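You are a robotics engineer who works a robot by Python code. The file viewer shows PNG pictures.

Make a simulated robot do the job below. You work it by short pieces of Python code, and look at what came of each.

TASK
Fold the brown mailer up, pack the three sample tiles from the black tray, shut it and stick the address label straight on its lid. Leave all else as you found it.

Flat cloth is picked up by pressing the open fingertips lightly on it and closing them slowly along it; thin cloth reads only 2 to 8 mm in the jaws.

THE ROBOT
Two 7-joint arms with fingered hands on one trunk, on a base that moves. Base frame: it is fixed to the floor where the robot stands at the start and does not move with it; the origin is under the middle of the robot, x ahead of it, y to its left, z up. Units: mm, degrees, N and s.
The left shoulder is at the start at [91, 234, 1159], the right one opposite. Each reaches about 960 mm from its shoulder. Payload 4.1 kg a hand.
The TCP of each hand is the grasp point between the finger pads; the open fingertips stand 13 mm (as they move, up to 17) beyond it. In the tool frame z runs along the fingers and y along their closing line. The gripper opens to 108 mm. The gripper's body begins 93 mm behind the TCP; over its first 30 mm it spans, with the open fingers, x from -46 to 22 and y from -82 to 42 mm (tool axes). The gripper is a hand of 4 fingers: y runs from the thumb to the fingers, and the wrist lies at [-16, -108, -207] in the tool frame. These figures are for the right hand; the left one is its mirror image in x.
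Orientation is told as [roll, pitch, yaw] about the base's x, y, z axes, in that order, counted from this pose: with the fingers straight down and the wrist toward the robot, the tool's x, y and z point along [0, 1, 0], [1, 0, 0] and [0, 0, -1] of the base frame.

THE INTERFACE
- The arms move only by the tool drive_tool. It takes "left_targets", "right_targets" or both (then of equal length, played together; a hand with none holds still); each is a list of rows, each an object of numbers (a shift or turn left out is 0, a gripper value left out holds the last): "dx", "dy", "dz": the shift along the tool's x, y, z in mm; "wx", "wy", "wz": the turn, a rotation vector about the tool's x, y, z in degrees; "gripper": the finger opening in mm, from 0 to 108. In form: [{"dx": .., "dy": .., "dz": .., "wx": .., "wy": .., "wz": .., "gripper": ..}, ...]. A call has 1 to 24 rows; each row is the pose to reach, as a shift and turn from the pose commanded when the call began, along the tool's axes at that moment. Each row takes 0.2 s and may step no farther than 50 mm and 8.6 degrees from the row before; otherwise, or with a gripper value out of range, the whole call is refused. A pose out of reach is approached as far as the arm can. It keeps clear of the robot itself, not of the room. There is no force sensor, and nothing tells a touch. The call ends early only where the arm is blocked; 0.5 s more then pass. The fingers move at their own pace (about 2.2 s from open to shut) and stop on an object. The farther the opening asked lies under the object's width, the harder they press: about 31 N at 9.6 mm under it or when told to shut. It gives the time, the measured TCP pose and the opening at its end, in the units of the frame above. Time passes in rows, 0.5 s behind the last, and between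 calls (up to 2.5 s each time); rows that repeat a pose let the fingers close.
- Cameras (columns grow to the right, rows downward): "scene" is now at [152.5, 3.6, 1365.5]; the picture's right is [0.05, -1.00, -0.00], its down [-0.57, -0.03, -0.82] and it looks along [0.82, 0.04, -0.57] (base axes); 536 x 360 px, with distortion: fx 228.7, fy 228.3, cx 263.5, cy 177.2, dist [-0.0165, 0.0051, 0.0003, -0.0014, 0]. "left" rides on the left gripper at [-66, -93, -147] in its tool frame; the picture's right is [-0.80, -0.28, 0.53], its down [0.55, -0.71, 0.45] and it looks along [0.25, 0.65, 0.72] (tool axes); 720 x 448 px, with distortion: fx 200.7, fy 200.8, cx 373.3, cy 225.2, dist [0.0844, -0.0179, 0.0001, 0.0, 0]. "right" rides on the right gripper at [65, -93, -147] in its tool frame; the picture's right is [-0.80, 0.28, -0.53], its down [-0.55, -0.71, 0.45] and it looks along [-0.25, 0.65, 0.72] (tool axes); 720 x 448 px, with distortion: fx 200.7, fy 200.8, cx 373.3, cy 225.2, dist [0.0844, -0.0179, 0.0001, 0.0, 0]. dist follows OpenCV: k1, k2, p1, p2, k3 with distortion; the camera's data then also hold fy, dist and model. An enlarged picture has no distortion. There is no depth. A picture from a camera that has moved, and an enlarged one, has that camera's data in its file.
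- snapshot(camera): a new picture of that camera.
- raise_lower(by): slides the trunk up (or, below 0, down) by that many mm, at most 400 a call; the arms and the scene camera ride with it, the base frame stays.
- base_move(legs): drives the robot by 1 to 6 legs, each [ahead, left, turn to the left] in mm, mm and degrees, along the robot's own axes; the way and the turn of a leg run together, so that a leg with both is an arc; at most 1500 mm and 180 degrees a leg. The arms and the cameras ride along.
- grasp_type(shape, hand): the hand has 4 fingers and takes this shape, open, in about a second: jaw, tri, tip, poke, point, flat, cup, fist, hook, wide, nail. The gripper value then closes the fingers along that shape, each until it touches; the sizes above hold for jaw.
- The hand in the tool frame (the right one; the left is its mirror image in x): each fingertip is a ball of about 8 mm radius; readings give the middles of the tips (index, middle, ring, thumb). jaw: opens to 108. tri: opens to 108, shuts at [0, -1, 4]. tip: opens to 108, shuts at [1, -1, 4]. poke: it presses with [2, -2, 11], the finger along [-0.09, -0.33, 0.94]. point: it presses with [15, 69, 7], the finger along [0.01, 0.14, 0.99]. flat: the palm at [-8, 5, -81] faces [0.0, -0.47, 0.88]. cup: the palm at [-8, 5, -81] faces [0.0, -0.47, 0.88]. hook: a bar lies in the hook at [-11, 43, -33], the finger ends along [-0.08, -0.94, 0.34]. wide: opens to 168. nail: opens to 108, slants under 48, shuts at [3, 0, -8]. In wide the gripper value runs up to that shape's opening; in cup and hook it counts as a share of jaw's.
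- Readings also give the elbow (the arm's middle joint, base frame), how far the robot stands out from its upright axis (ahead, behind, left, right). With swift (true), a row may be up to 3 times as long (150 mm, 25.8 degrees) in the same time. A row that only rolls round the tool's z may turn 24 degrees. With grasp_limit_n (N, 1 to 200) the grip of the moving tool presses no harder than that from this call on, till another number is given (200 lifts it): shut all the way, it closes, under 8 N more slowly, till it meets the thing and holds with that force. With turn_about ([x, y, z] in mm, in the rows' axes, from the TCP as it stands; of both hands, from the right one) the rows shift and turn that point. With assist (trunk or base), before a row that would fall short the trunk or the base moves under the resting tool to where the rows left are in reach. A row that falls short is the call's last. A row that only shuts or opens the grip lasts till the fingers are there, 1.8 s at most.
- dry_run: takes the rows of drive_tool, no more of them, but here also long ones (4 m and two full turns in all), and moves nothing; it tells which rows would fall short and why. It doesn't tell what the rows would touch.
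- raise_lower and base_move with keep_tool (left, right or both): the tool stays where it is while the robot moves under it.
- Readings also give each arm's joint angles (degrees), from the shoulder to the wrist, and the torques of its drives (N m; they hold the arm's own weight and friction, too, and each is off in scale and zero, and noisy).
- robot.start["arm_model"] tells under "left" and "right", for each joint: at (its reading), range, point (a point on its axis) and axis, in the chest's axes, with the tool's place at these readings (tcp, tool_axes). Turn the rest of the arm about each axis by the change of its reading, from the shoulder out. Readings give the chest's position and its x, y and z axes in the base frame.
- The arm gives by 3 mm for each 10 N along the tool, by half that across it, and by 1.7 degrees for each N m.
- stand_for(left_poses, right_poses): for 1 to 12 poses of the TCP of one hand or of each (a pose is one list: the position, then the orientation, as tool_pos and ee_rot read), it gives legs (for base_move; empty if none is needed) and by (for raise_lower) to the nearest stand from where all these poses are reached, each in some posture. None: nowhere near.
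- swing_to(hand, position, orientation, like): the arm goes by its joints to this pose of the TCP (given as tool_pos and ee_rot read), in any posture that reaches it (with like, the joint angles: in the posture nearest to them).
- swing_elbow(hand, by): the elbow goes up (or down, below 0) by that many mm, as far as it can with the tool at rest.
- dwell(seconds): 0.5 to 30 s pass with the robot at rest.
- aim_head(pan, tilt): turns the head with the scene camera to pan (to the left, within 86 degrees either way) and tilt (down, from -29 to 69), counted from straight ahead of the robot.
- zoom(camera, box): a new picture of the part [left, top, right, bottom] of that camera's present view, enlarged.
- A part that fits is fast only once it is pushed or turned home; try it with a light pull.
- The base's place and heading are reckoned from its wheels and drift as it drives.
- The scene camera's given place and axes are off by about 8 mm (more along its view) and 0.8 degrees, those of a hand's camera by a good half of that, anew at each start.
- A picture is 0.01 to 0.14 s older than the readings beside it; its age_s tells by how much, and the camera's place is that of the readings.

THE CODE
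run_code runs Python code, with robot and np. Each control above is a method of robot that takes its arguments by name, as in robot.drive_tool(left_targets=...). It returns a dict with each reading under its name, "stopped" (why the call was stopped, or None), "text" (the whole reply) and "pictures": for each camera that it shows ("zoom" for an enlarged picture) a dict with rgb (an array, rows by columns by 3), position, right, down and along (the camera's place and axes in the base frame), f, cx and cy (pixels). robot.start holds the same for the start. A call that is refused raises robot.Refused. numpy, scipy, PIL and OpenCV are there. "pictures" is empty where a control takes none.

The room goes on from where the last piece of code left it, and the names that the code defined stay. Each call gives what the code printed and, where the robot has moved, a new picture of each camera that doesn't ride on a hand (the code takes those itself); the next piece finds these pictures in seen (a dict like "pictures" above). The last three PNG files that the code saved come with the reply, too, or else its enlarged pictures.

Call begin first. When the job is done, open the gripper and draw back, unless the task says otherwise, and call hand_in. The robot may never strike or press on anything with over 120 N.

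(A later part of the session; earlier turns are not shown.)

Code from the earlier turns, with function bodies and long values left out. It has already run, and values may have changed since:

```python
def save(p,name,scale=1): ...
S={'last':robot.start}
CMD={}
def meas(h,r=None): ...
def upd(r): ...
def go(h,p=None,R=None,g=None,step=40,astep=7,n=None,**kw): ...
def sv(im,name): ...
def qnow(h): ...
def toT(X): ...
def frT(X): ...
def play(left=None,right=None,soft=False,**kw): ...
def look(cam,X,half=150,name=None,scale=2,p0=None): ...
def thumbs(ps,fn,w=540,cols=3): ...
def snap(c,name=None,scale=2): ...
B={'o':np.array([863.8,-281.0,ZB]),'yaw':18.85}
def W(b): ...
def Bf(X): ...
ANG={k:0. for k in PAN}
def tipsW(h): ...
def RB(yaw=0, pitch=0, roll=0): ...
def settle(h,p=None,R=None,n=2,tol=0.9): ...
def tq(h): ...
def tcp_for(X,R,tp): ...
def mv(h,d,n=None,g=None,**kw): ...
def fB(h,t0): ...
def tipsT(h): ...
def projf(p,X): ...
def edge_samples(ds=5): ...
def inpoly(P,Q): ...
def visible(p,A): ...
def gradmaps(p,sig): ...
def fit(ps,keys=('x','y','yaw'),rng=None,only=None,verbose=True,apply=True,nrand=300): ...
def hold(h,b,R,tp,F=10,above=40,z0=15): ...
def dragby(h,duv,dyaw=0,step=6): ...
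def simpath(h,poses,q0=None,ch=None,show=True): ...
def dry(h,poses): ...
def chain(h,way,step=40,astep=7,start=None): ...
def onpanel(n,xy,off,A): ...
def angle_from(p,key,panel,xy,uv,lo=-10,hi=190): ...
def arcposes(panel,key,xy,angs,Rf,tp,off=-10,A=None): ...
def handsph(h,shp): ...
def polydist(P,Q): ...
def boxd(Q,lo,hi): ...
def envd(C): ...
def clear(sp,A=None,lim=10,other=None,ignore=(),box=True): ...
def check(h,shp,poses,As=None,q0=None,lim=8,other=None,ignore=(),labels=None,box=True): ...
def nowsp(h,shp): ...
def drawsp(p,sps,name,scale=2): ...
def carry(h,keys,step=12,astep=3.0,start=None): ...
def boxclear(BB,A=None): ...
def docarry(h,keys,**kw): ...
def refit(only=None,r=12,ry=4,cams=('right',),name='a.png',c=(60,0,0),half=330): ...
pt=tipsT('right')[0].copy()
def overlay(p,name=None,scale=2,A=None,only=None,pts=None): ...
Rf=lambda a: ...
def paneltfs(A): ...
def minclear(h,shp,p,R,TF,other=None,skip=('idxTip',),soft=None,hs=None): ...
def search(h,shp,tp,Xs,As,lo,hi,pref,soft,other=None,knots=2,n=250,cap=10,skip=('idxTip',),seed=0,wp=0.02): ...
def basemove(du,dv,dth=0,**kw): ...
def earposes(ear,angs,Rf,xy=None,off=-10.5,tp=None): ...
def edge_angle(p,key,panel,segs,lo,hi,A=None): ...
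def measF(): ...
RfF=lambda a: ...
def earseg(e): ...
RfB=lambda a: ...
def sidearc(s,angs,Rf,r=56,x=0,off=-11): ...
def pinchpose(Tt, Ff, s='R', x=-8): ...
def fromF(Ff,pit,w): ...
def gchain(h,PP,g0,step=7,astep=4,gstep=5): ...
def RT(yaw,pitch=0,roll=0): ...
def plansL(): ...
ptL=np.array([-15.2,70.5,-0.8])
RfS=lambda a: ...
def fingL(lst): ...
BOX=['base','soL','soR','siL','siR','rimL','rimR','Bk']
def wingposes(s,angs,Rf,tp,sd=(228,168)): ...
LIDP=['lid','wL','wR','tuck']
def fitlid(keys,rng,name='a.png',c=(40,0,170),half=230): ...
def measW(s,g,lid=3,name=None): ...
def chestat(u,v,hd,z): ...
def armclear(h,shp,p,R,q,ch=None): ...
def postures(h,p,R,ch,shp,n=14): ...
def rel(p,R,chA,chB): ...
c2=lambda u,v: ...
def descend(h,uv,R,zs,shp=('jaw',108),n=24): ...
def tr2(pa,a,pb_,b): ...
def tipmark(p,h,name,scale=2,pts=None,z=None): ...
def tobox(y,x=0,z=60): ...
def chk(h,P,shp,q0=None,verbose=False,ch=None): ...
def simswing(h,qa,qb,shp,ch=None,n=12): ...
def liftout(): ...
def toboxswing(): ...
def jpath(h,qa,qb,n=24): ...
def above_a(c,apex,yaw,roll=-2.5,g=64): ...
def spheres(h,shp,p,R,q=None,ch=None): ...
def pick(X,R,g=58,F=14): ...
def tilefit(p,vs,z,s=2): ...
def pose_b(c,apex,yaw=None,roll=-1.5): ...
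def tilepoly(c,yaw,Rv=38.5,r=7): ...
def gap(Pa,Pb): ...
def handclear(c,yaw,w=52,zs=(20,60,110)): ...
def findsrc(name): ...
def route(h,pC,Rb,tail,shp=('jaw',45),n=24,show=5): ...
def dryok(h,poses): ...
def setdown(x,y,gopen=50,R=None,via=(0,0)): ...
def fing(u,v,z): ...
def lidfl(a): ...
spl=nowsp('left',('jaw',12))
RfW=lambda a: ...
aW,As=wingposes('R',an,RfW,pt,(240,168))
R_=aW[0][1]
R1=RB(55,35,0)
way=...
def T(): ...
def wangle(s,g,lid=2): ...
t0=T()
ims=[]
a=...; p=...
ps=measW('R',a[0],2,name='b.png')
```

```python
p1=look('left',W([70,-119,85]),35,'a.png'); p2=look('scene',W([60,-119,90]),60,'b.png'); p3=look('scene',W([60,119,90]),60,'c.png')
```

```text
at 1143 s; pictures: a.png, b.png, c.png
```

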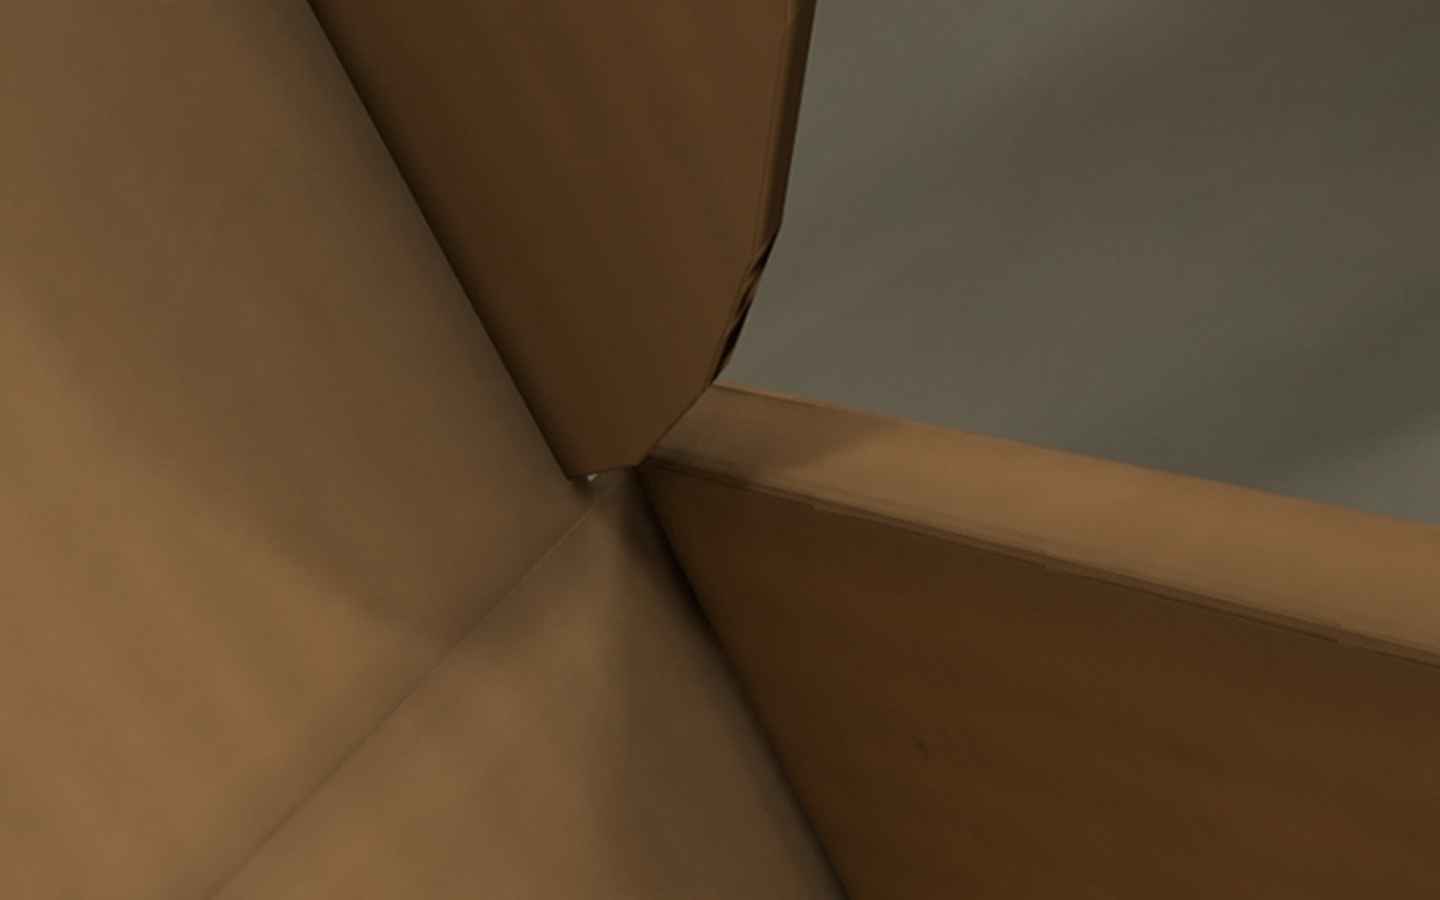

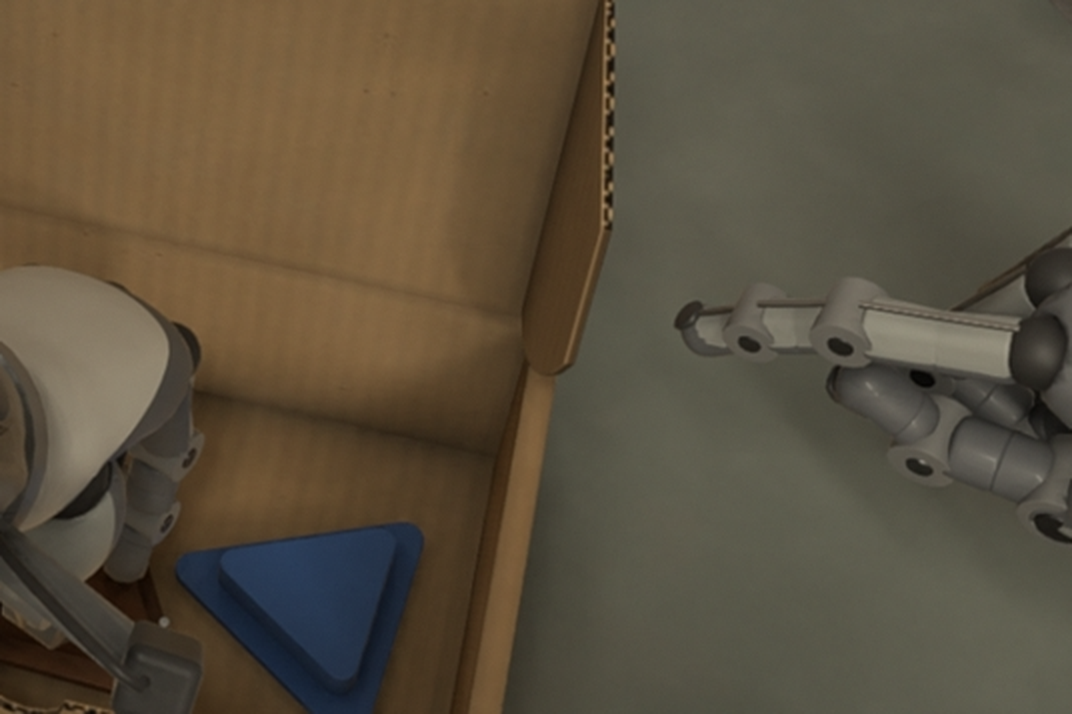

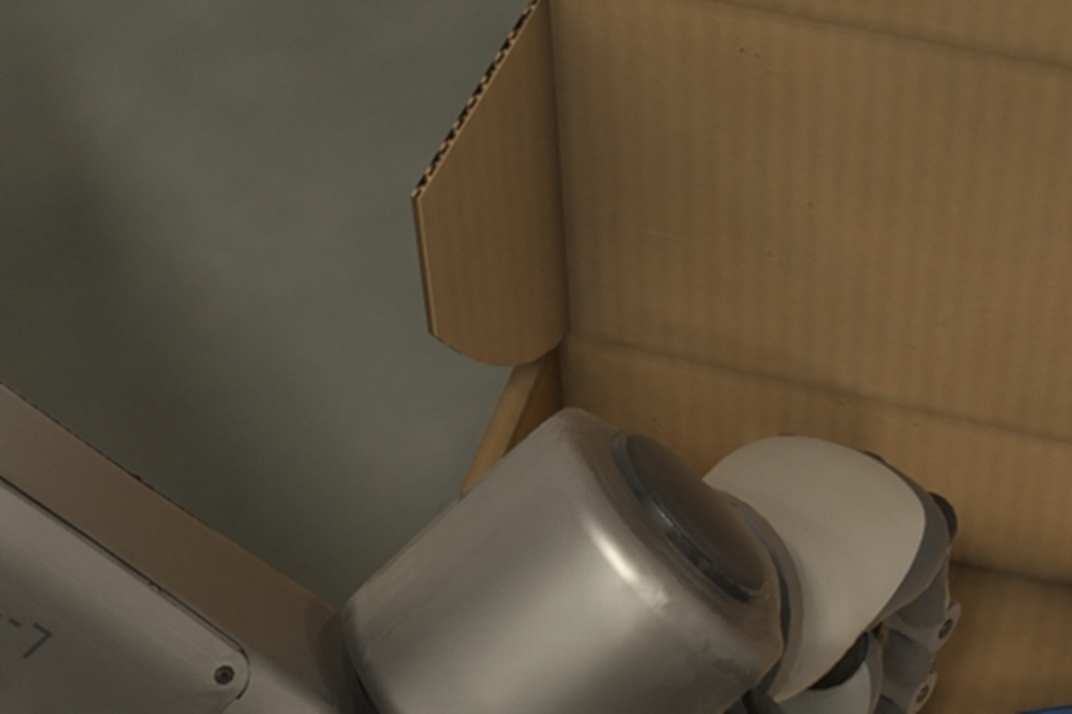

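```python
ANG.update(wR=81.5,lid=2,Bk=88.5); spl=nowsp('left',('jaw',12))
for a in (20,30,36): print(a,clear(spl,{'lid':a,'Bk':90},lim=25,ignore=('table','base')))
Rq=RB(88,35,0); la=[-6,2,10,16,21,26,31]
aL=arcposes('lid','lid',(290,-85),la,lambda a:Rq,pt,off=-11.5,A={'Bk':90}); 
way=[(tcp_for(W([60,-185,190]),RB(78,35),pt),RB(78,35)),(tcp_for(W([115,-150,205]),Rq,pt),Rq),aL[0]]
check('right','point',way+aL[1:],[{}]*3+[{'lid':a,'Bk':90} for a in la[1:]],other=spl,lim=10); dryok('right',way+aL[1:])
```

```text
20 F:th=14
30 F:th=14 lid:palm=22 lid:ring=23 lid:mid=24
36 F:th=14 lid:palm=13 lid:mid=16 lid:ring=16 tuck:wrist=16
0 j4:59 
1 j4:59 wallR:wrist=-3
2 j3:63 
3 j3:64 lid:idx=0 lid:idxTip=2 tuck:idx=6 wR:idx=2
4 j3:65 lid:idx=1 lid:idxTip=1 tuck:idx=8 wR:idx=4
5 j4:65 lid:idxTip=1 lid:idx=2 tuck:idx=9 wR:idx=6
6 j4:62 lid:idxTip=1 lid:idx=3 wR:idx=7
7 j4:60 lid:idxTip=1 lid:idx=3 wR:idx=9
8 j4:59 lid:idxTip=1 lid:idx=4 wR:idx=10
every row is in reach
at 1143 s; pictures: scene
```

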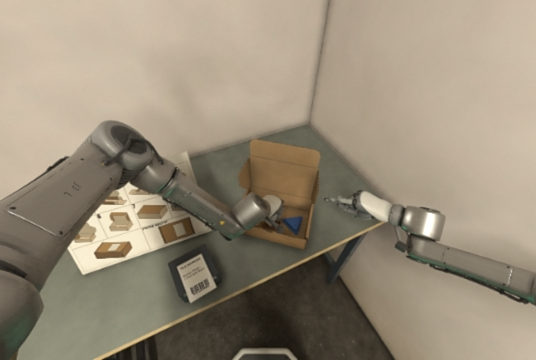

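```python
Rq=RB(80,22,-12); la=[-6,2,10,16,21,26,31]
aL=arcposes('lid','lid',(290,-95),la,lambda a:Rq,pt,off=-12,A={'Bk':90}); R2=RB(68,25,-5)
way=[(tcp_for(W([55,-160,190]),R2,pt),R2),(tcp_for(W([108,-140,205]),R2,pt),R2),aL[0]]
check('right','point',way+aL[1:],[{}]*3+[{'lid':a,'Bk':90} for a in la[1:]],other=spl,lim=30); dryok('right',way+aL[1:])
```

```text
0 j4:40 wR:idxTip=30
1 j4:48 lid:idxTip=26 lid:idx=29 wR:idxTip=26 wR:idx=29
2 j4:54 lid:idx=5 lid:idxTip=15 lid:thTip=19 tuck:idx=8 tuck:thTip=28 wR:idx=6 wR:thTip=19 wR:idxTip=24
3 j4:50 lid:idx=-7 lid:idxTip=2 lid:thTip=14 tuck:idx=-1 tuck:thTip=23 tuck:idxTip=24 wR:idx=-6 wR:thTip=13 wR:idxTip=16
4 j4:46 lid:idx=-3 lid:idxTip=2 lid:thTip=14 tuck:idx=1 tuck:thTip=23 tuck:idxTip=24 wR:idx=-3 wR:thTip=14 wR:idxTip=16
5 j4:43 lid:idx=-1 lid:idxTip=2 lid:thTip=15 tuck:idx=2 tuck:thTip=24 tuck:idxTip=24 wR:idx=-0 wR:thTip=14 wR:idxTip=16
6 j4:42 lid:idx=1 lid:idxTip=2 lid:thTip=15 tuck:idx=4 tuck:idxTip=24 tuck:thTip=24 wR:idx=2 wR:thTip=15 wR:idxTip=16
7 j4:40 lid:idxTip=2 lid:idx=2 lid:thTip=16 tuck:idx=6 tuck:idxTip=24 tuck:thTip=24 wR:idx=4 wR:thTip=15 wR:idxTip=16
8 j4:39 lid:idxTip=2 lid:idx=3 lid:thTip=17 tuck:idx=8 tuck:idxTip=24 tuck:thTip=25 wR:idx=6 wR:idxTip=16 wR:thTip=16
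every row is in reach
at 1143 s; pictures: scene
```

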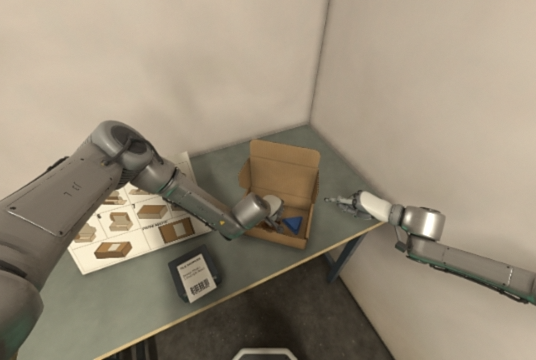

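```python
Rq=RB(76,24,7)
aL=arcposes('lid','lid',(290,-95),la,lambda a:Rq,pt,off=-11.5,A={'Bk':90}); R2=RB(66,25,3)
way=[(tcp_for(W([55,-160,190]),R2,pt),R2),(tcp_for(W([108,-140,205]),R2,pt),R2),aL[0]]
check('right','point',way+aL[1:],[{}]*3+[{'lid':a,'Bk':90} for a in la[1:]],other=spl,lim=8)
play(right=chain('right',way,step=15)); ims=[]; t0=tq('right')
for i in (3,4,5):
    play(right=chain('right',aL[(1 if i==3 else i):i+1],step=8)); print(la[i],Bf(tipsW('right'))[0],Bf(CMD['right'][0]-meas('right')[0]+B['o']),fB('right',t0))
    ims+=[look('scene',W([60,119,90]),60),look('scene',W([60,-119,90]),60),look('left',W([60,-119,85]),45)]
play(right=chain('right',aL[3:4],step=12))
thumbs(ims,'a.png',520,3)
```

```text
0 j4:41 
1 j4:49 
2 j3:51 
3 j3:53 lid:idx=-1 lid:idxTip=2 tuck:idx=4 wR:idx=-1
4 j4:50 lid:idx=1 lid:idxTip=1 tuck:idx=6 wR:idx=3
5 j4:48 lid:idxTip=1 lid:idx=2 tuck:idx=8 wR:idx=4
6 j4:46 lid:idxTip=1 lid:idx=3 wR:idx=6
7 j4:44 lid:idxTip=1 lid:idx=3 wR:idx=7
8 j4:43 lid:idxTip=1 lid:idx=4
16 [ 57.1 -98.2 204. ] [-0.3 -0.5 -0.9] [-3.6  0.7 -0.4]
21 [ 49.6 -98.2 202.1] [-2.  -0.2 -1.6] [-6.2  2.3 -1.7]
26 [ 37.5 -98.1 198.1] [-2.4  1.3 -0.7] [-8.8  1.1 -2. ]
at 1150 s; pictures: scene, a.png
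```

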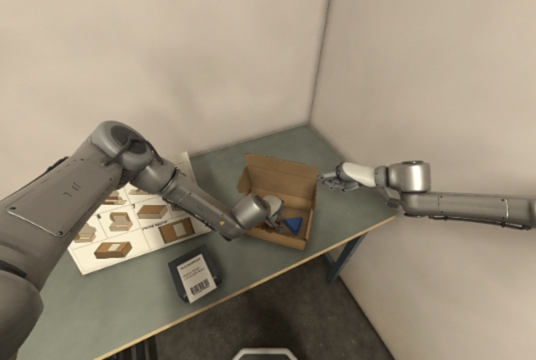

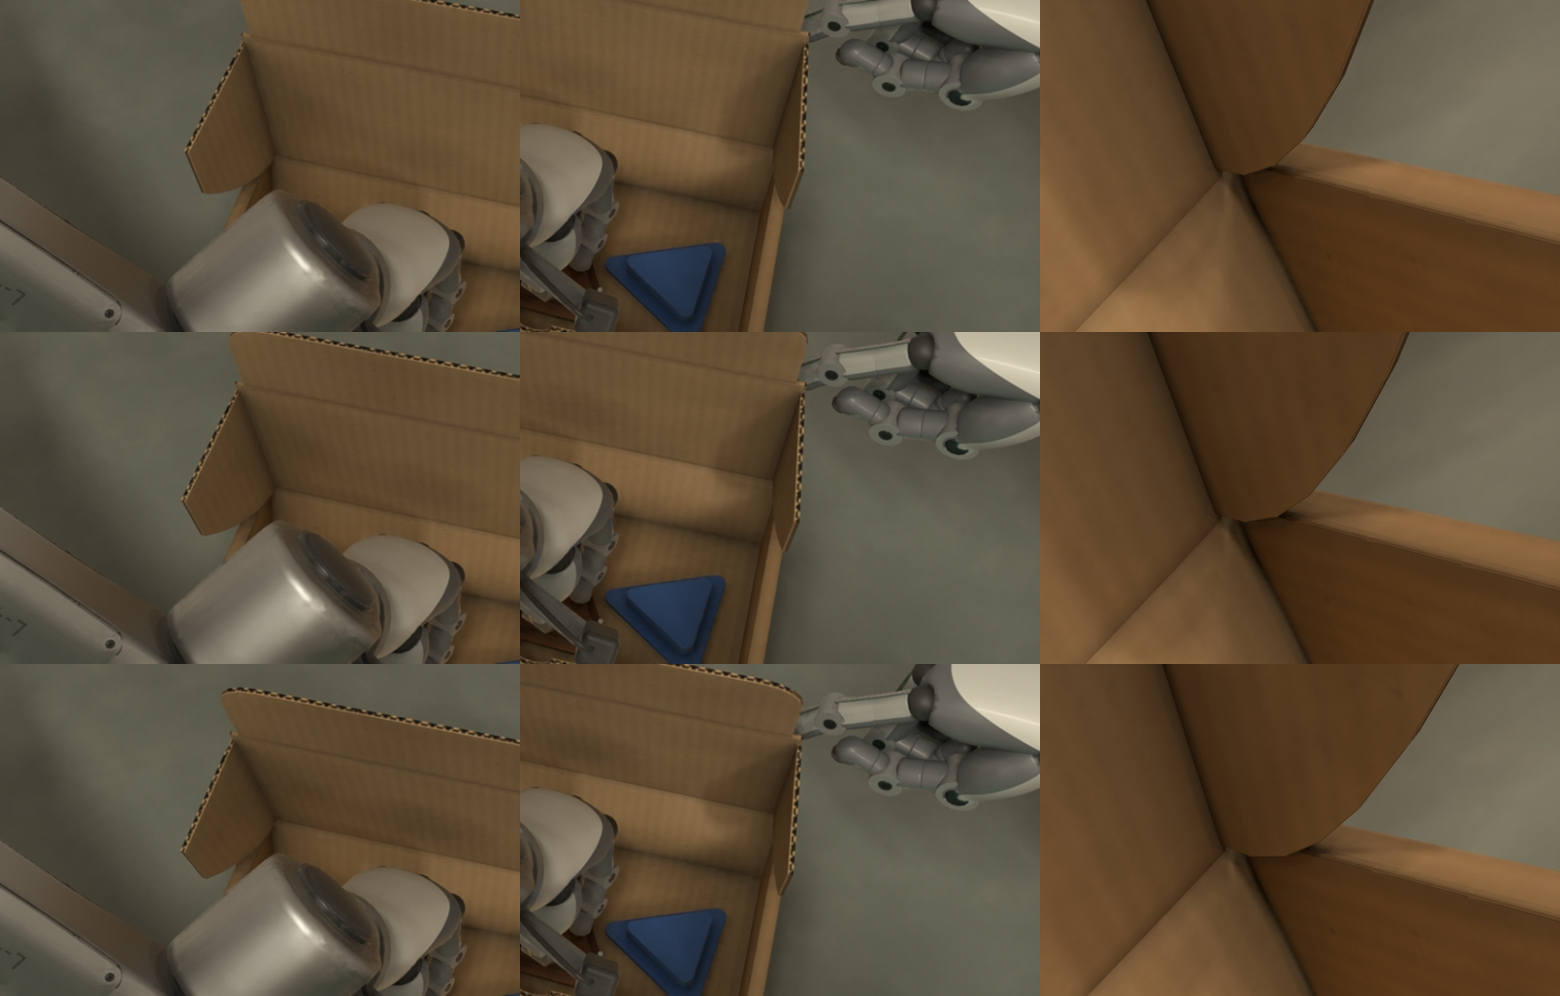

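```python
A0=dict(ANG)
for k,l in ((0,16),(3,20),(6,26)):
    ANG.update(lid=l,Bk=90); fit(ims[k:k+3],('Bk','lid','wL','wR'),{'Bk':3,'lid':5,'wL':8,'wR':8},only=LIDP+['Bk'])
sv(np.hstack([overlay(ims[6],None,1.5,only=LIDP+['rimL']),overlay(ims[7],None,1.5,only=LIDP+['rimR'])]),'a.png'); save(ims[6],'b.png',2.5)
ANG.update(A0)
```

```text
fit {'Bk': 88.9, 'lid': 16.2, 'wL': 74.0, 'wR': 79.5} score 129 of 1570 T [ 713.3 -415.4  859.2]
fit {'Bk': 89.4, 'lid': 19.5, 'wL': 74.4, 'wR': 79.5} score 134 of 1564 T [ 713.3 -415.4  859.2]
fit {'Bk': 88.1, 'lid': 25.8, 'wL': 80.1, 'wR': 92.8} score 151 of 1577 T [ 713.3 -415.4  859.2]
at 1150 s; pictures: a.png, b.png
```

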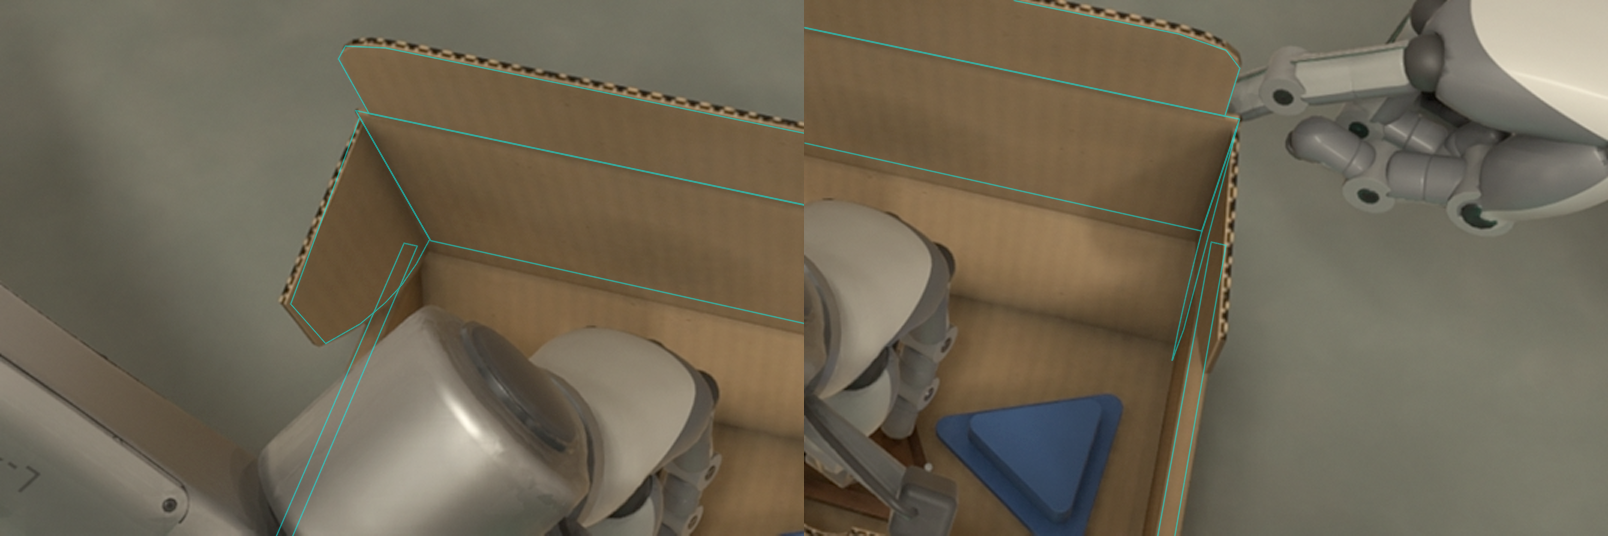

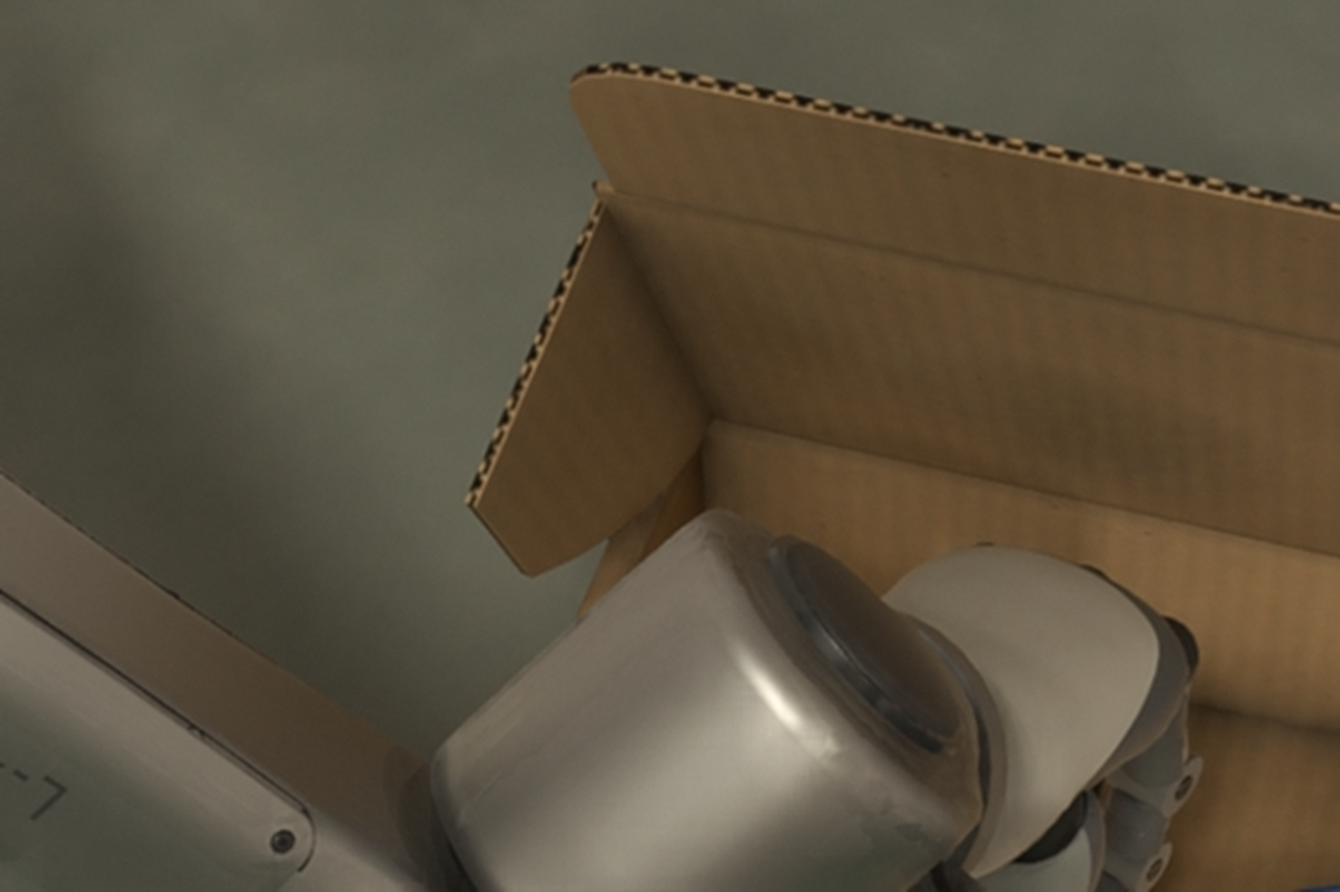

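```python
la=[-6,2,10,16,21,26,31,36]
aL=arcposes('lid','lid',(290,-95),la,lambda a:Rq,pt,off=-11.5,A={'Bk':90})
ims=[]; TQ={}
for i in (4,5,6,7):
    play(right=chain('right',aL[i:i+1],step=6)); TQ[i]=tq('right'); print(la[i],Bf(tipsW('right'))[0],Bf(CMD['right'][0]-meas('right')[0]+B['o']),Bf(meas('left')[0]))
    ims+=[look('scene',W([30,119,110]),90),look('scene',W([30,-119,110]),90),look('left',W([50,-119,85]),55)]
play(right=chain('right',aL[6::-1],step=14))
pe=look('scene',W([40,0,170]),230)
for k,l in enumerate((20,25,30,35)):
    best_=max(((edge_angle(ims[3*k],'wL','wL',[((313,116),(289,184))],65,100,{'Bk':89,'lid':ll})[::-1],ll) for ll in np.arange(l-4,l+4,1.)))
    best2=max(((edge_angle(ims[3*k+1],'wR','wR',[((313,-116),(289,-184))],65,100,{'Bk':89,'lid':ll})[::-1],ll) for ll in np.arange(l-4,l+4,1.)))
    print(l,best_,best2)
thumbs(ims,'a.png',480,3)
ANG.update(lid=8,wL=75,wR=81); fit([pe],('Bk','lid','wL','wR'),{'Bk':3,'lid':8,'wL':8,'wR':8},only=LIDP+['Bk']); overlay(pe,'b.png',2,only=LIDP+['Bk'])
```

```text
21 [ 48.2 -99.9 201.9] [-2.4  1.9 -1.4] [-16.    2.4  31.3]
26 [  37.8 -100.1  198.3] [-2.1  1.8 -0.3] [-15.7   2.8  31.2]
31 [  33.  -101.3  197. ] [-5.4  3.3 -2.2] [-16.2   2.1  31.3]
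36 [  21.4 -103.3  196. ] [-5.9  5.8 -5.4] [-16.2   1.8  31.4]
20 ((5.2, 80.25), np.float64(16.0)) ((4.3, 84.25), np.float64(16.0))
25 ((4.8, 80.25), np.float64(21.0)) ((4.0, 84.75), np.float64(21.0))
30 ((4.5, 70.5), np.float64(33.0)) ((3.8, 82.25), np.float64(26.0))
35 ((6.9, 65.0), np.float64(37.0)) ((3.7, 82.5), np.float64(31.0))
fit {'Bk': 91.2, 'lid': 10.4, 'wL': 77.1, 'wR': 78.8} score 92 of 519 T [ 713.3 -415.4  859.2]
at 1156 s; pictures: scene, a.png, b.png
```

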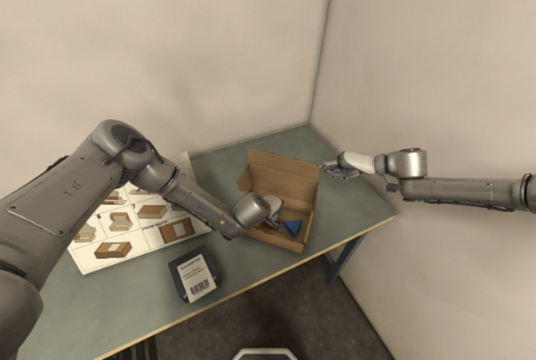

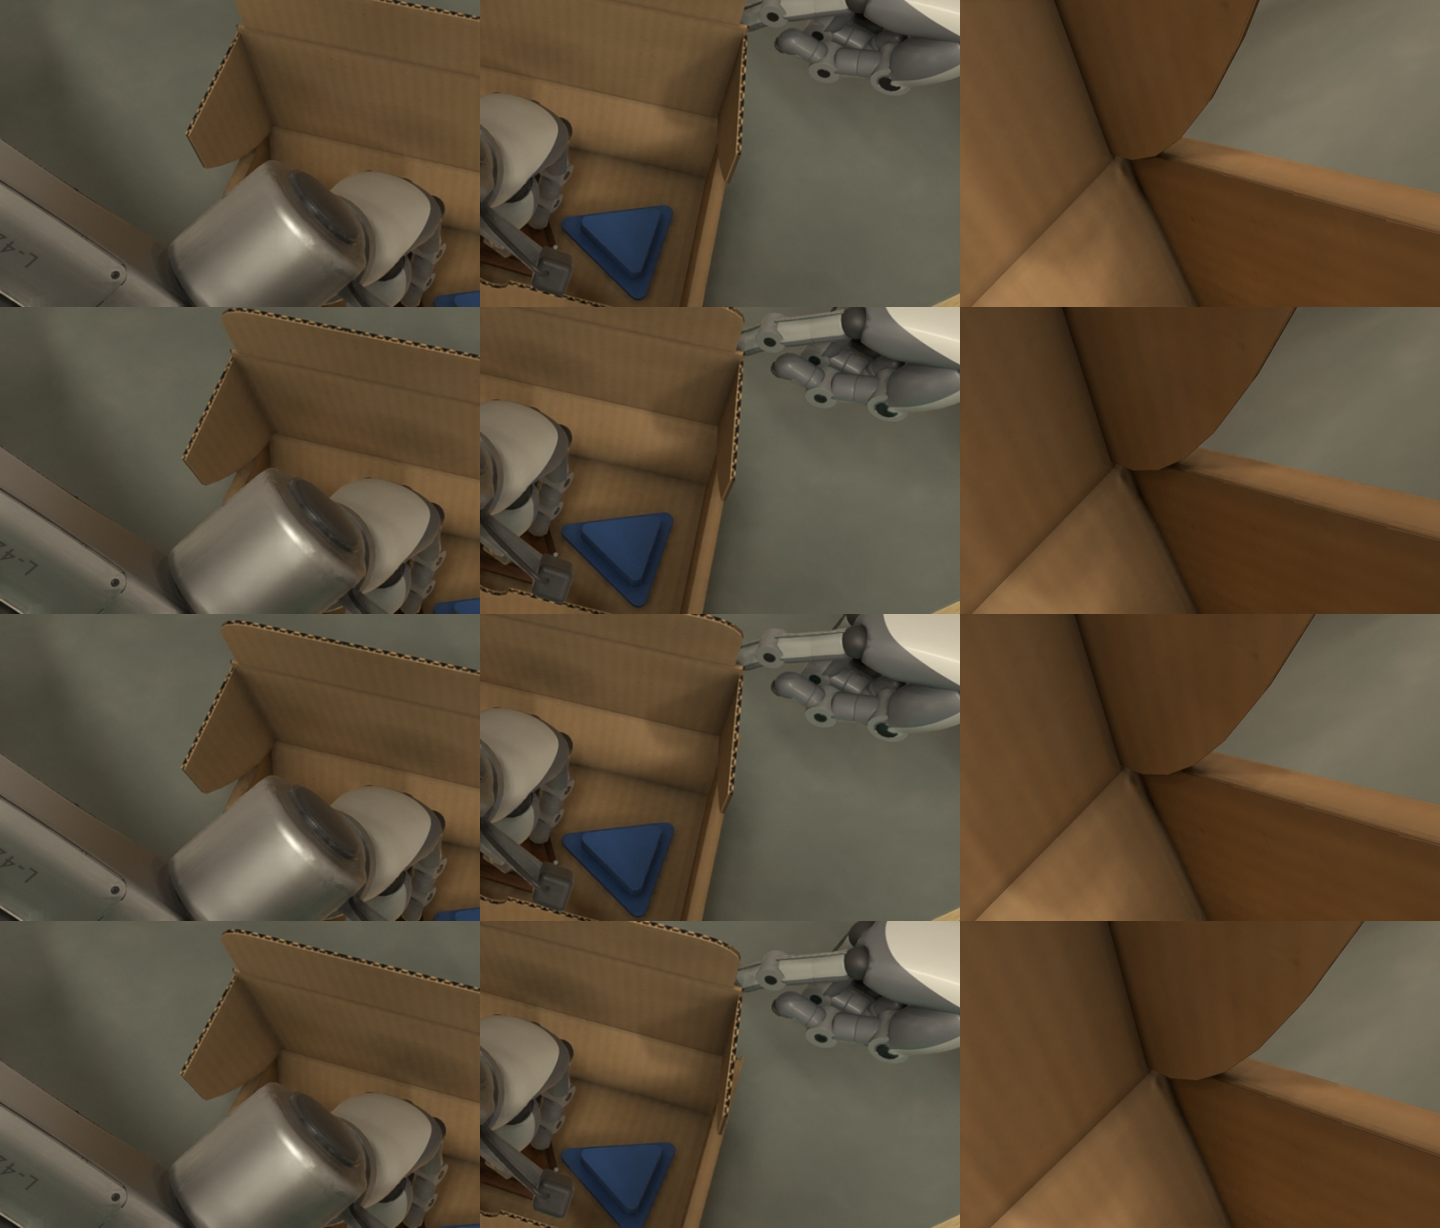

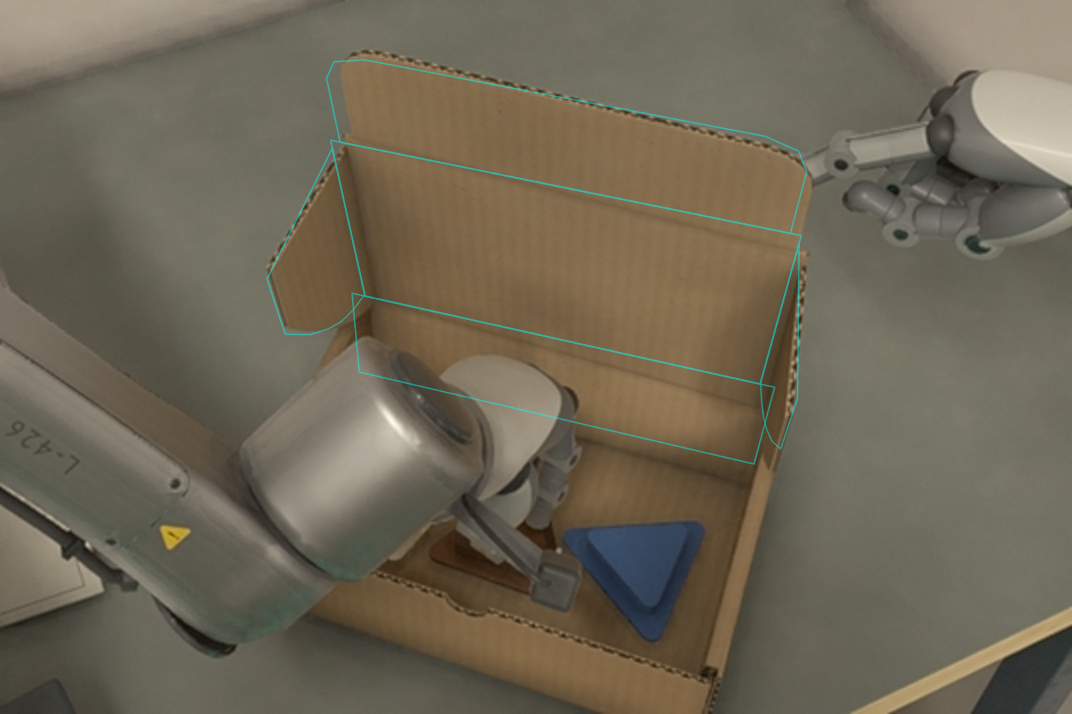

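```python
play(right=chain('right',[way[1],way[0]],step=15))
ANG.update(Bk=88.5,lid=8)
ps=[look('scene',W([20,0,90]),260),snap('left'),snap('right')]; fit(ps,('x','y','yaw'),{'x':14,'y':14,'yaw':6},only=BOX); fit(ps,('Bk','lid','wL','wR'),{'Bk':2,'lid':8,'wL':8,'wR':8},only=LIDP+['Bk'])
overlay(ps[0],'a.png',2,only=LIDP+['Bk','F','rimL','rimR','base']); overlay(ps[2],'b.png',2,only=LIDP+['Bk','F','rimL','rimR','base']); print(Bf(tipsW('left')))
```

```text
fit {'x': 792.0, 'y': -195.5, 'yaw': -27.7} score 600 of 1856 T [ 705.3 -409.9  859.2]
fit {'Bk': 90.3, 'lid': 8.8, 'wL': 74.8, 'wR': 79.8} score 398 of 1399 T [ 705.3 -409.9  859.2]
[[  5.2  -9.   27.4]
 [  7.9   8.6  27.5]
 [-11.5  29.9  91.4]
 [-20.6   4.   28.4]]
at 1158 s; pictures: scene, a.png, b.png
```

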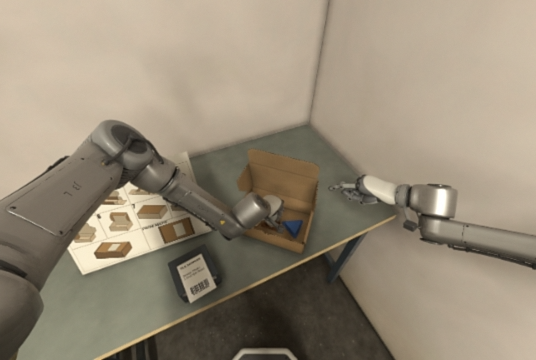

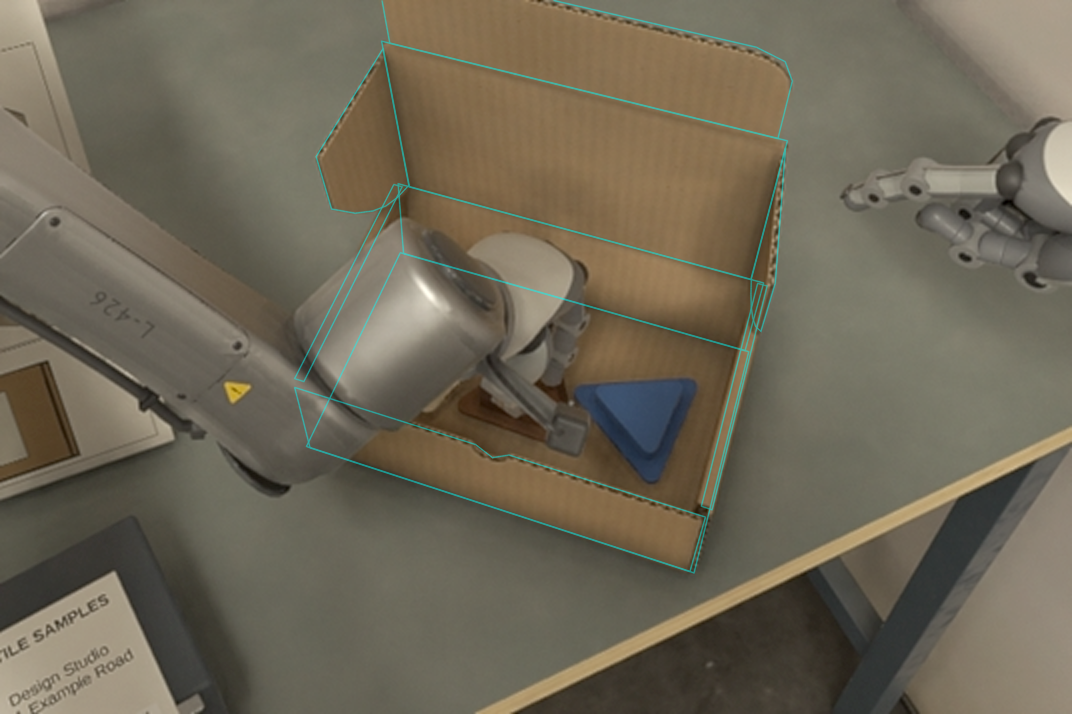

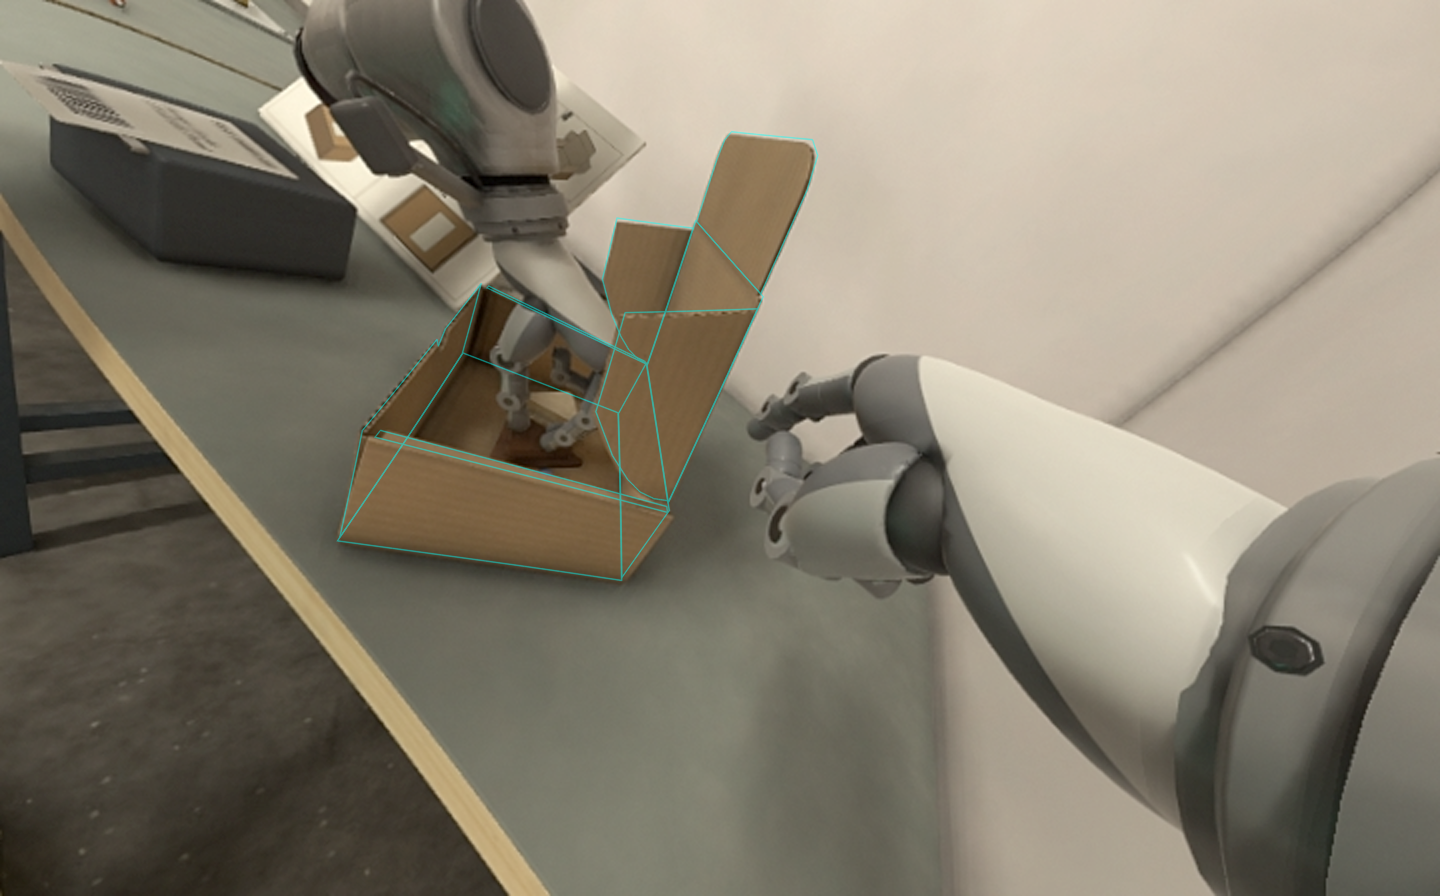

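```python
def lidfl(a): return float(np.interp(a,[70,90,130],[9,8,1]))
an=[70,85,97,108,115]
aW,As=wingposes('R',an,lambda a:RB(72,33,0),pt,(245,168)); spl=nowsp('left',('jaw',12))
check('right','point',aW,As,other=spl,lim=10); print(clear(spl,{'wR':115,'lid':5},lim=15,ignore=('table','base')))
play(right=chain('right',aW[:1],step=12)); settle('right'); play(right=chain('right',aW[1:],step=7))
ps=measW('R',108,5); upd(robot.dwell(seconds=16))
play(right=chain('right',aW[-2::-1],step=10)); ps=measW('R',88,8,name='a.png'); overlay(ps[2],'b.png',2,only=LIDP+['rimR'])
```

```text
0 j4:43 wR:idxTip=0 wR:idx=8
1 j4:42 wR:idxTip=-0 wR:idx=9
2 j4:42 wR:idxTip=-0 wR:idx=10
3 j4:42 wR:idxTip=-0 wR:idx=10
4 j4:42 wR:idxTip=-0 wR:idx=10

fit {'Bk': 91.2, 'lid': 5.0, 'wR': 110.8} score 386 of 1510 T [ 705.3 -409.9  859.2]
fit {'Bk': 88.2, 'lid': 8.0, 'wR': 86.1} score 400 of 1528 T [ 705.3 -409.9  859.2]
at 1180 s; pictures: scene, a.png, b.png
```

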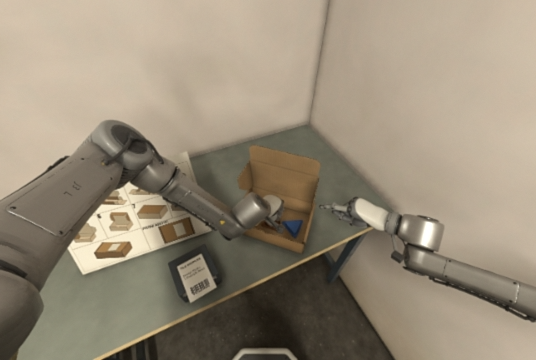

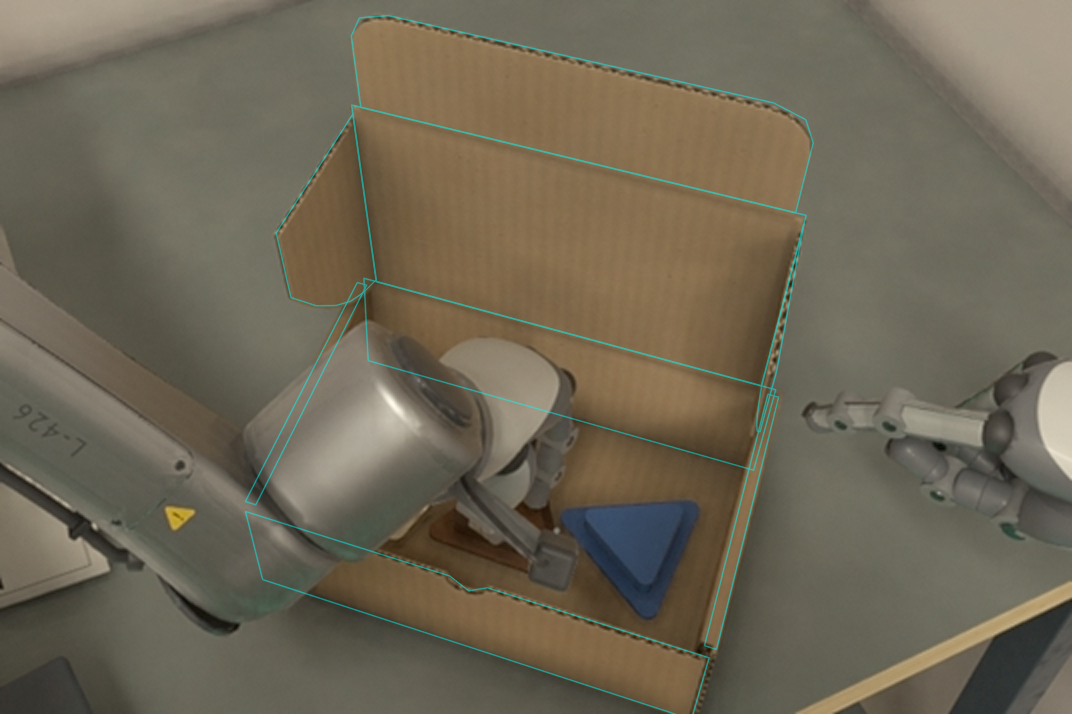

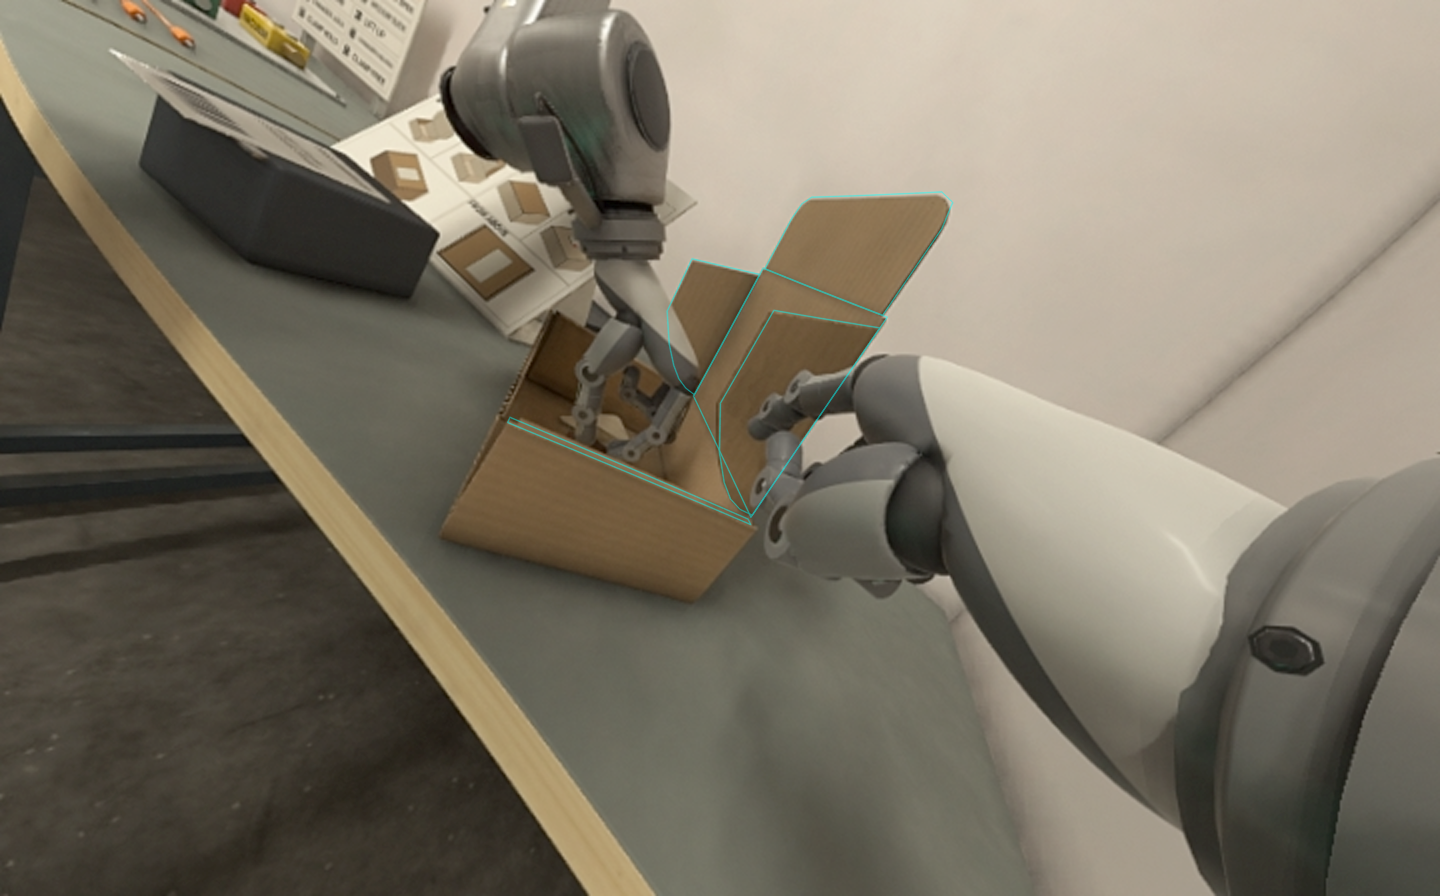

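```python
ANG.update(wR=87.5)
mv('left',[0,0,14],step=5); go('left',CMD['left'][0]+[0,0,90],step=25)
Rw=RB(-32,35); 
P=chain('left',[(W([-120,90,175]),RB(-20,10)),(tcp_for(W([-40,175,170]),Rw,ptL),Rw)],step=25); chk('left',P,'point'); 
an=[62,75,85,97,108,115]
aWL,AsL=wingposes('L',an,lambda a:RB(-np.interp(a,[62,115],[40,34]),35),ptL,(245,168))
check('left','point',[P[len(P)//2],P[-1]]+aWL,[{}]*2+AsL,lim=15); dryok('left',P+aWL)
```

```text
err 84.1 margin j7:0 clear 40 board fore q [  79.   51. -143.   84.  -90.  -55.  172.] elbow [ 743.  103. 1414.]
0 j3:26 
1 ERR84 j7:0 board:ring=26
2 ERR180 j3:0 board:fore=-15 board:palm=-3 board:wrist=3 wL:idxTip=0 wL:idx=2
3 ERR157 j3:0 board:fore=-5 board:palm=9 board:flange=17 wL:idxTip=0 wL:idx=4
4 ERR140 j7:0 board:fore=3 board:palm=19 board:ringTip=27 wL:idxTip=-0 wL:idx=5
5 ERR119 j7:0 board:fore=12 board:palm=29 wL:idxTip=-1 wL:idx=6
6 ERR101 j7:0 board:fore=20 wL:idxTip=-1 wL:idx=7
7 ERR89 j7:0 board:fore=24 wL:idxTip=-1 wL:idx=8
every row is in reach
at 1183 s; pictures: scene
```

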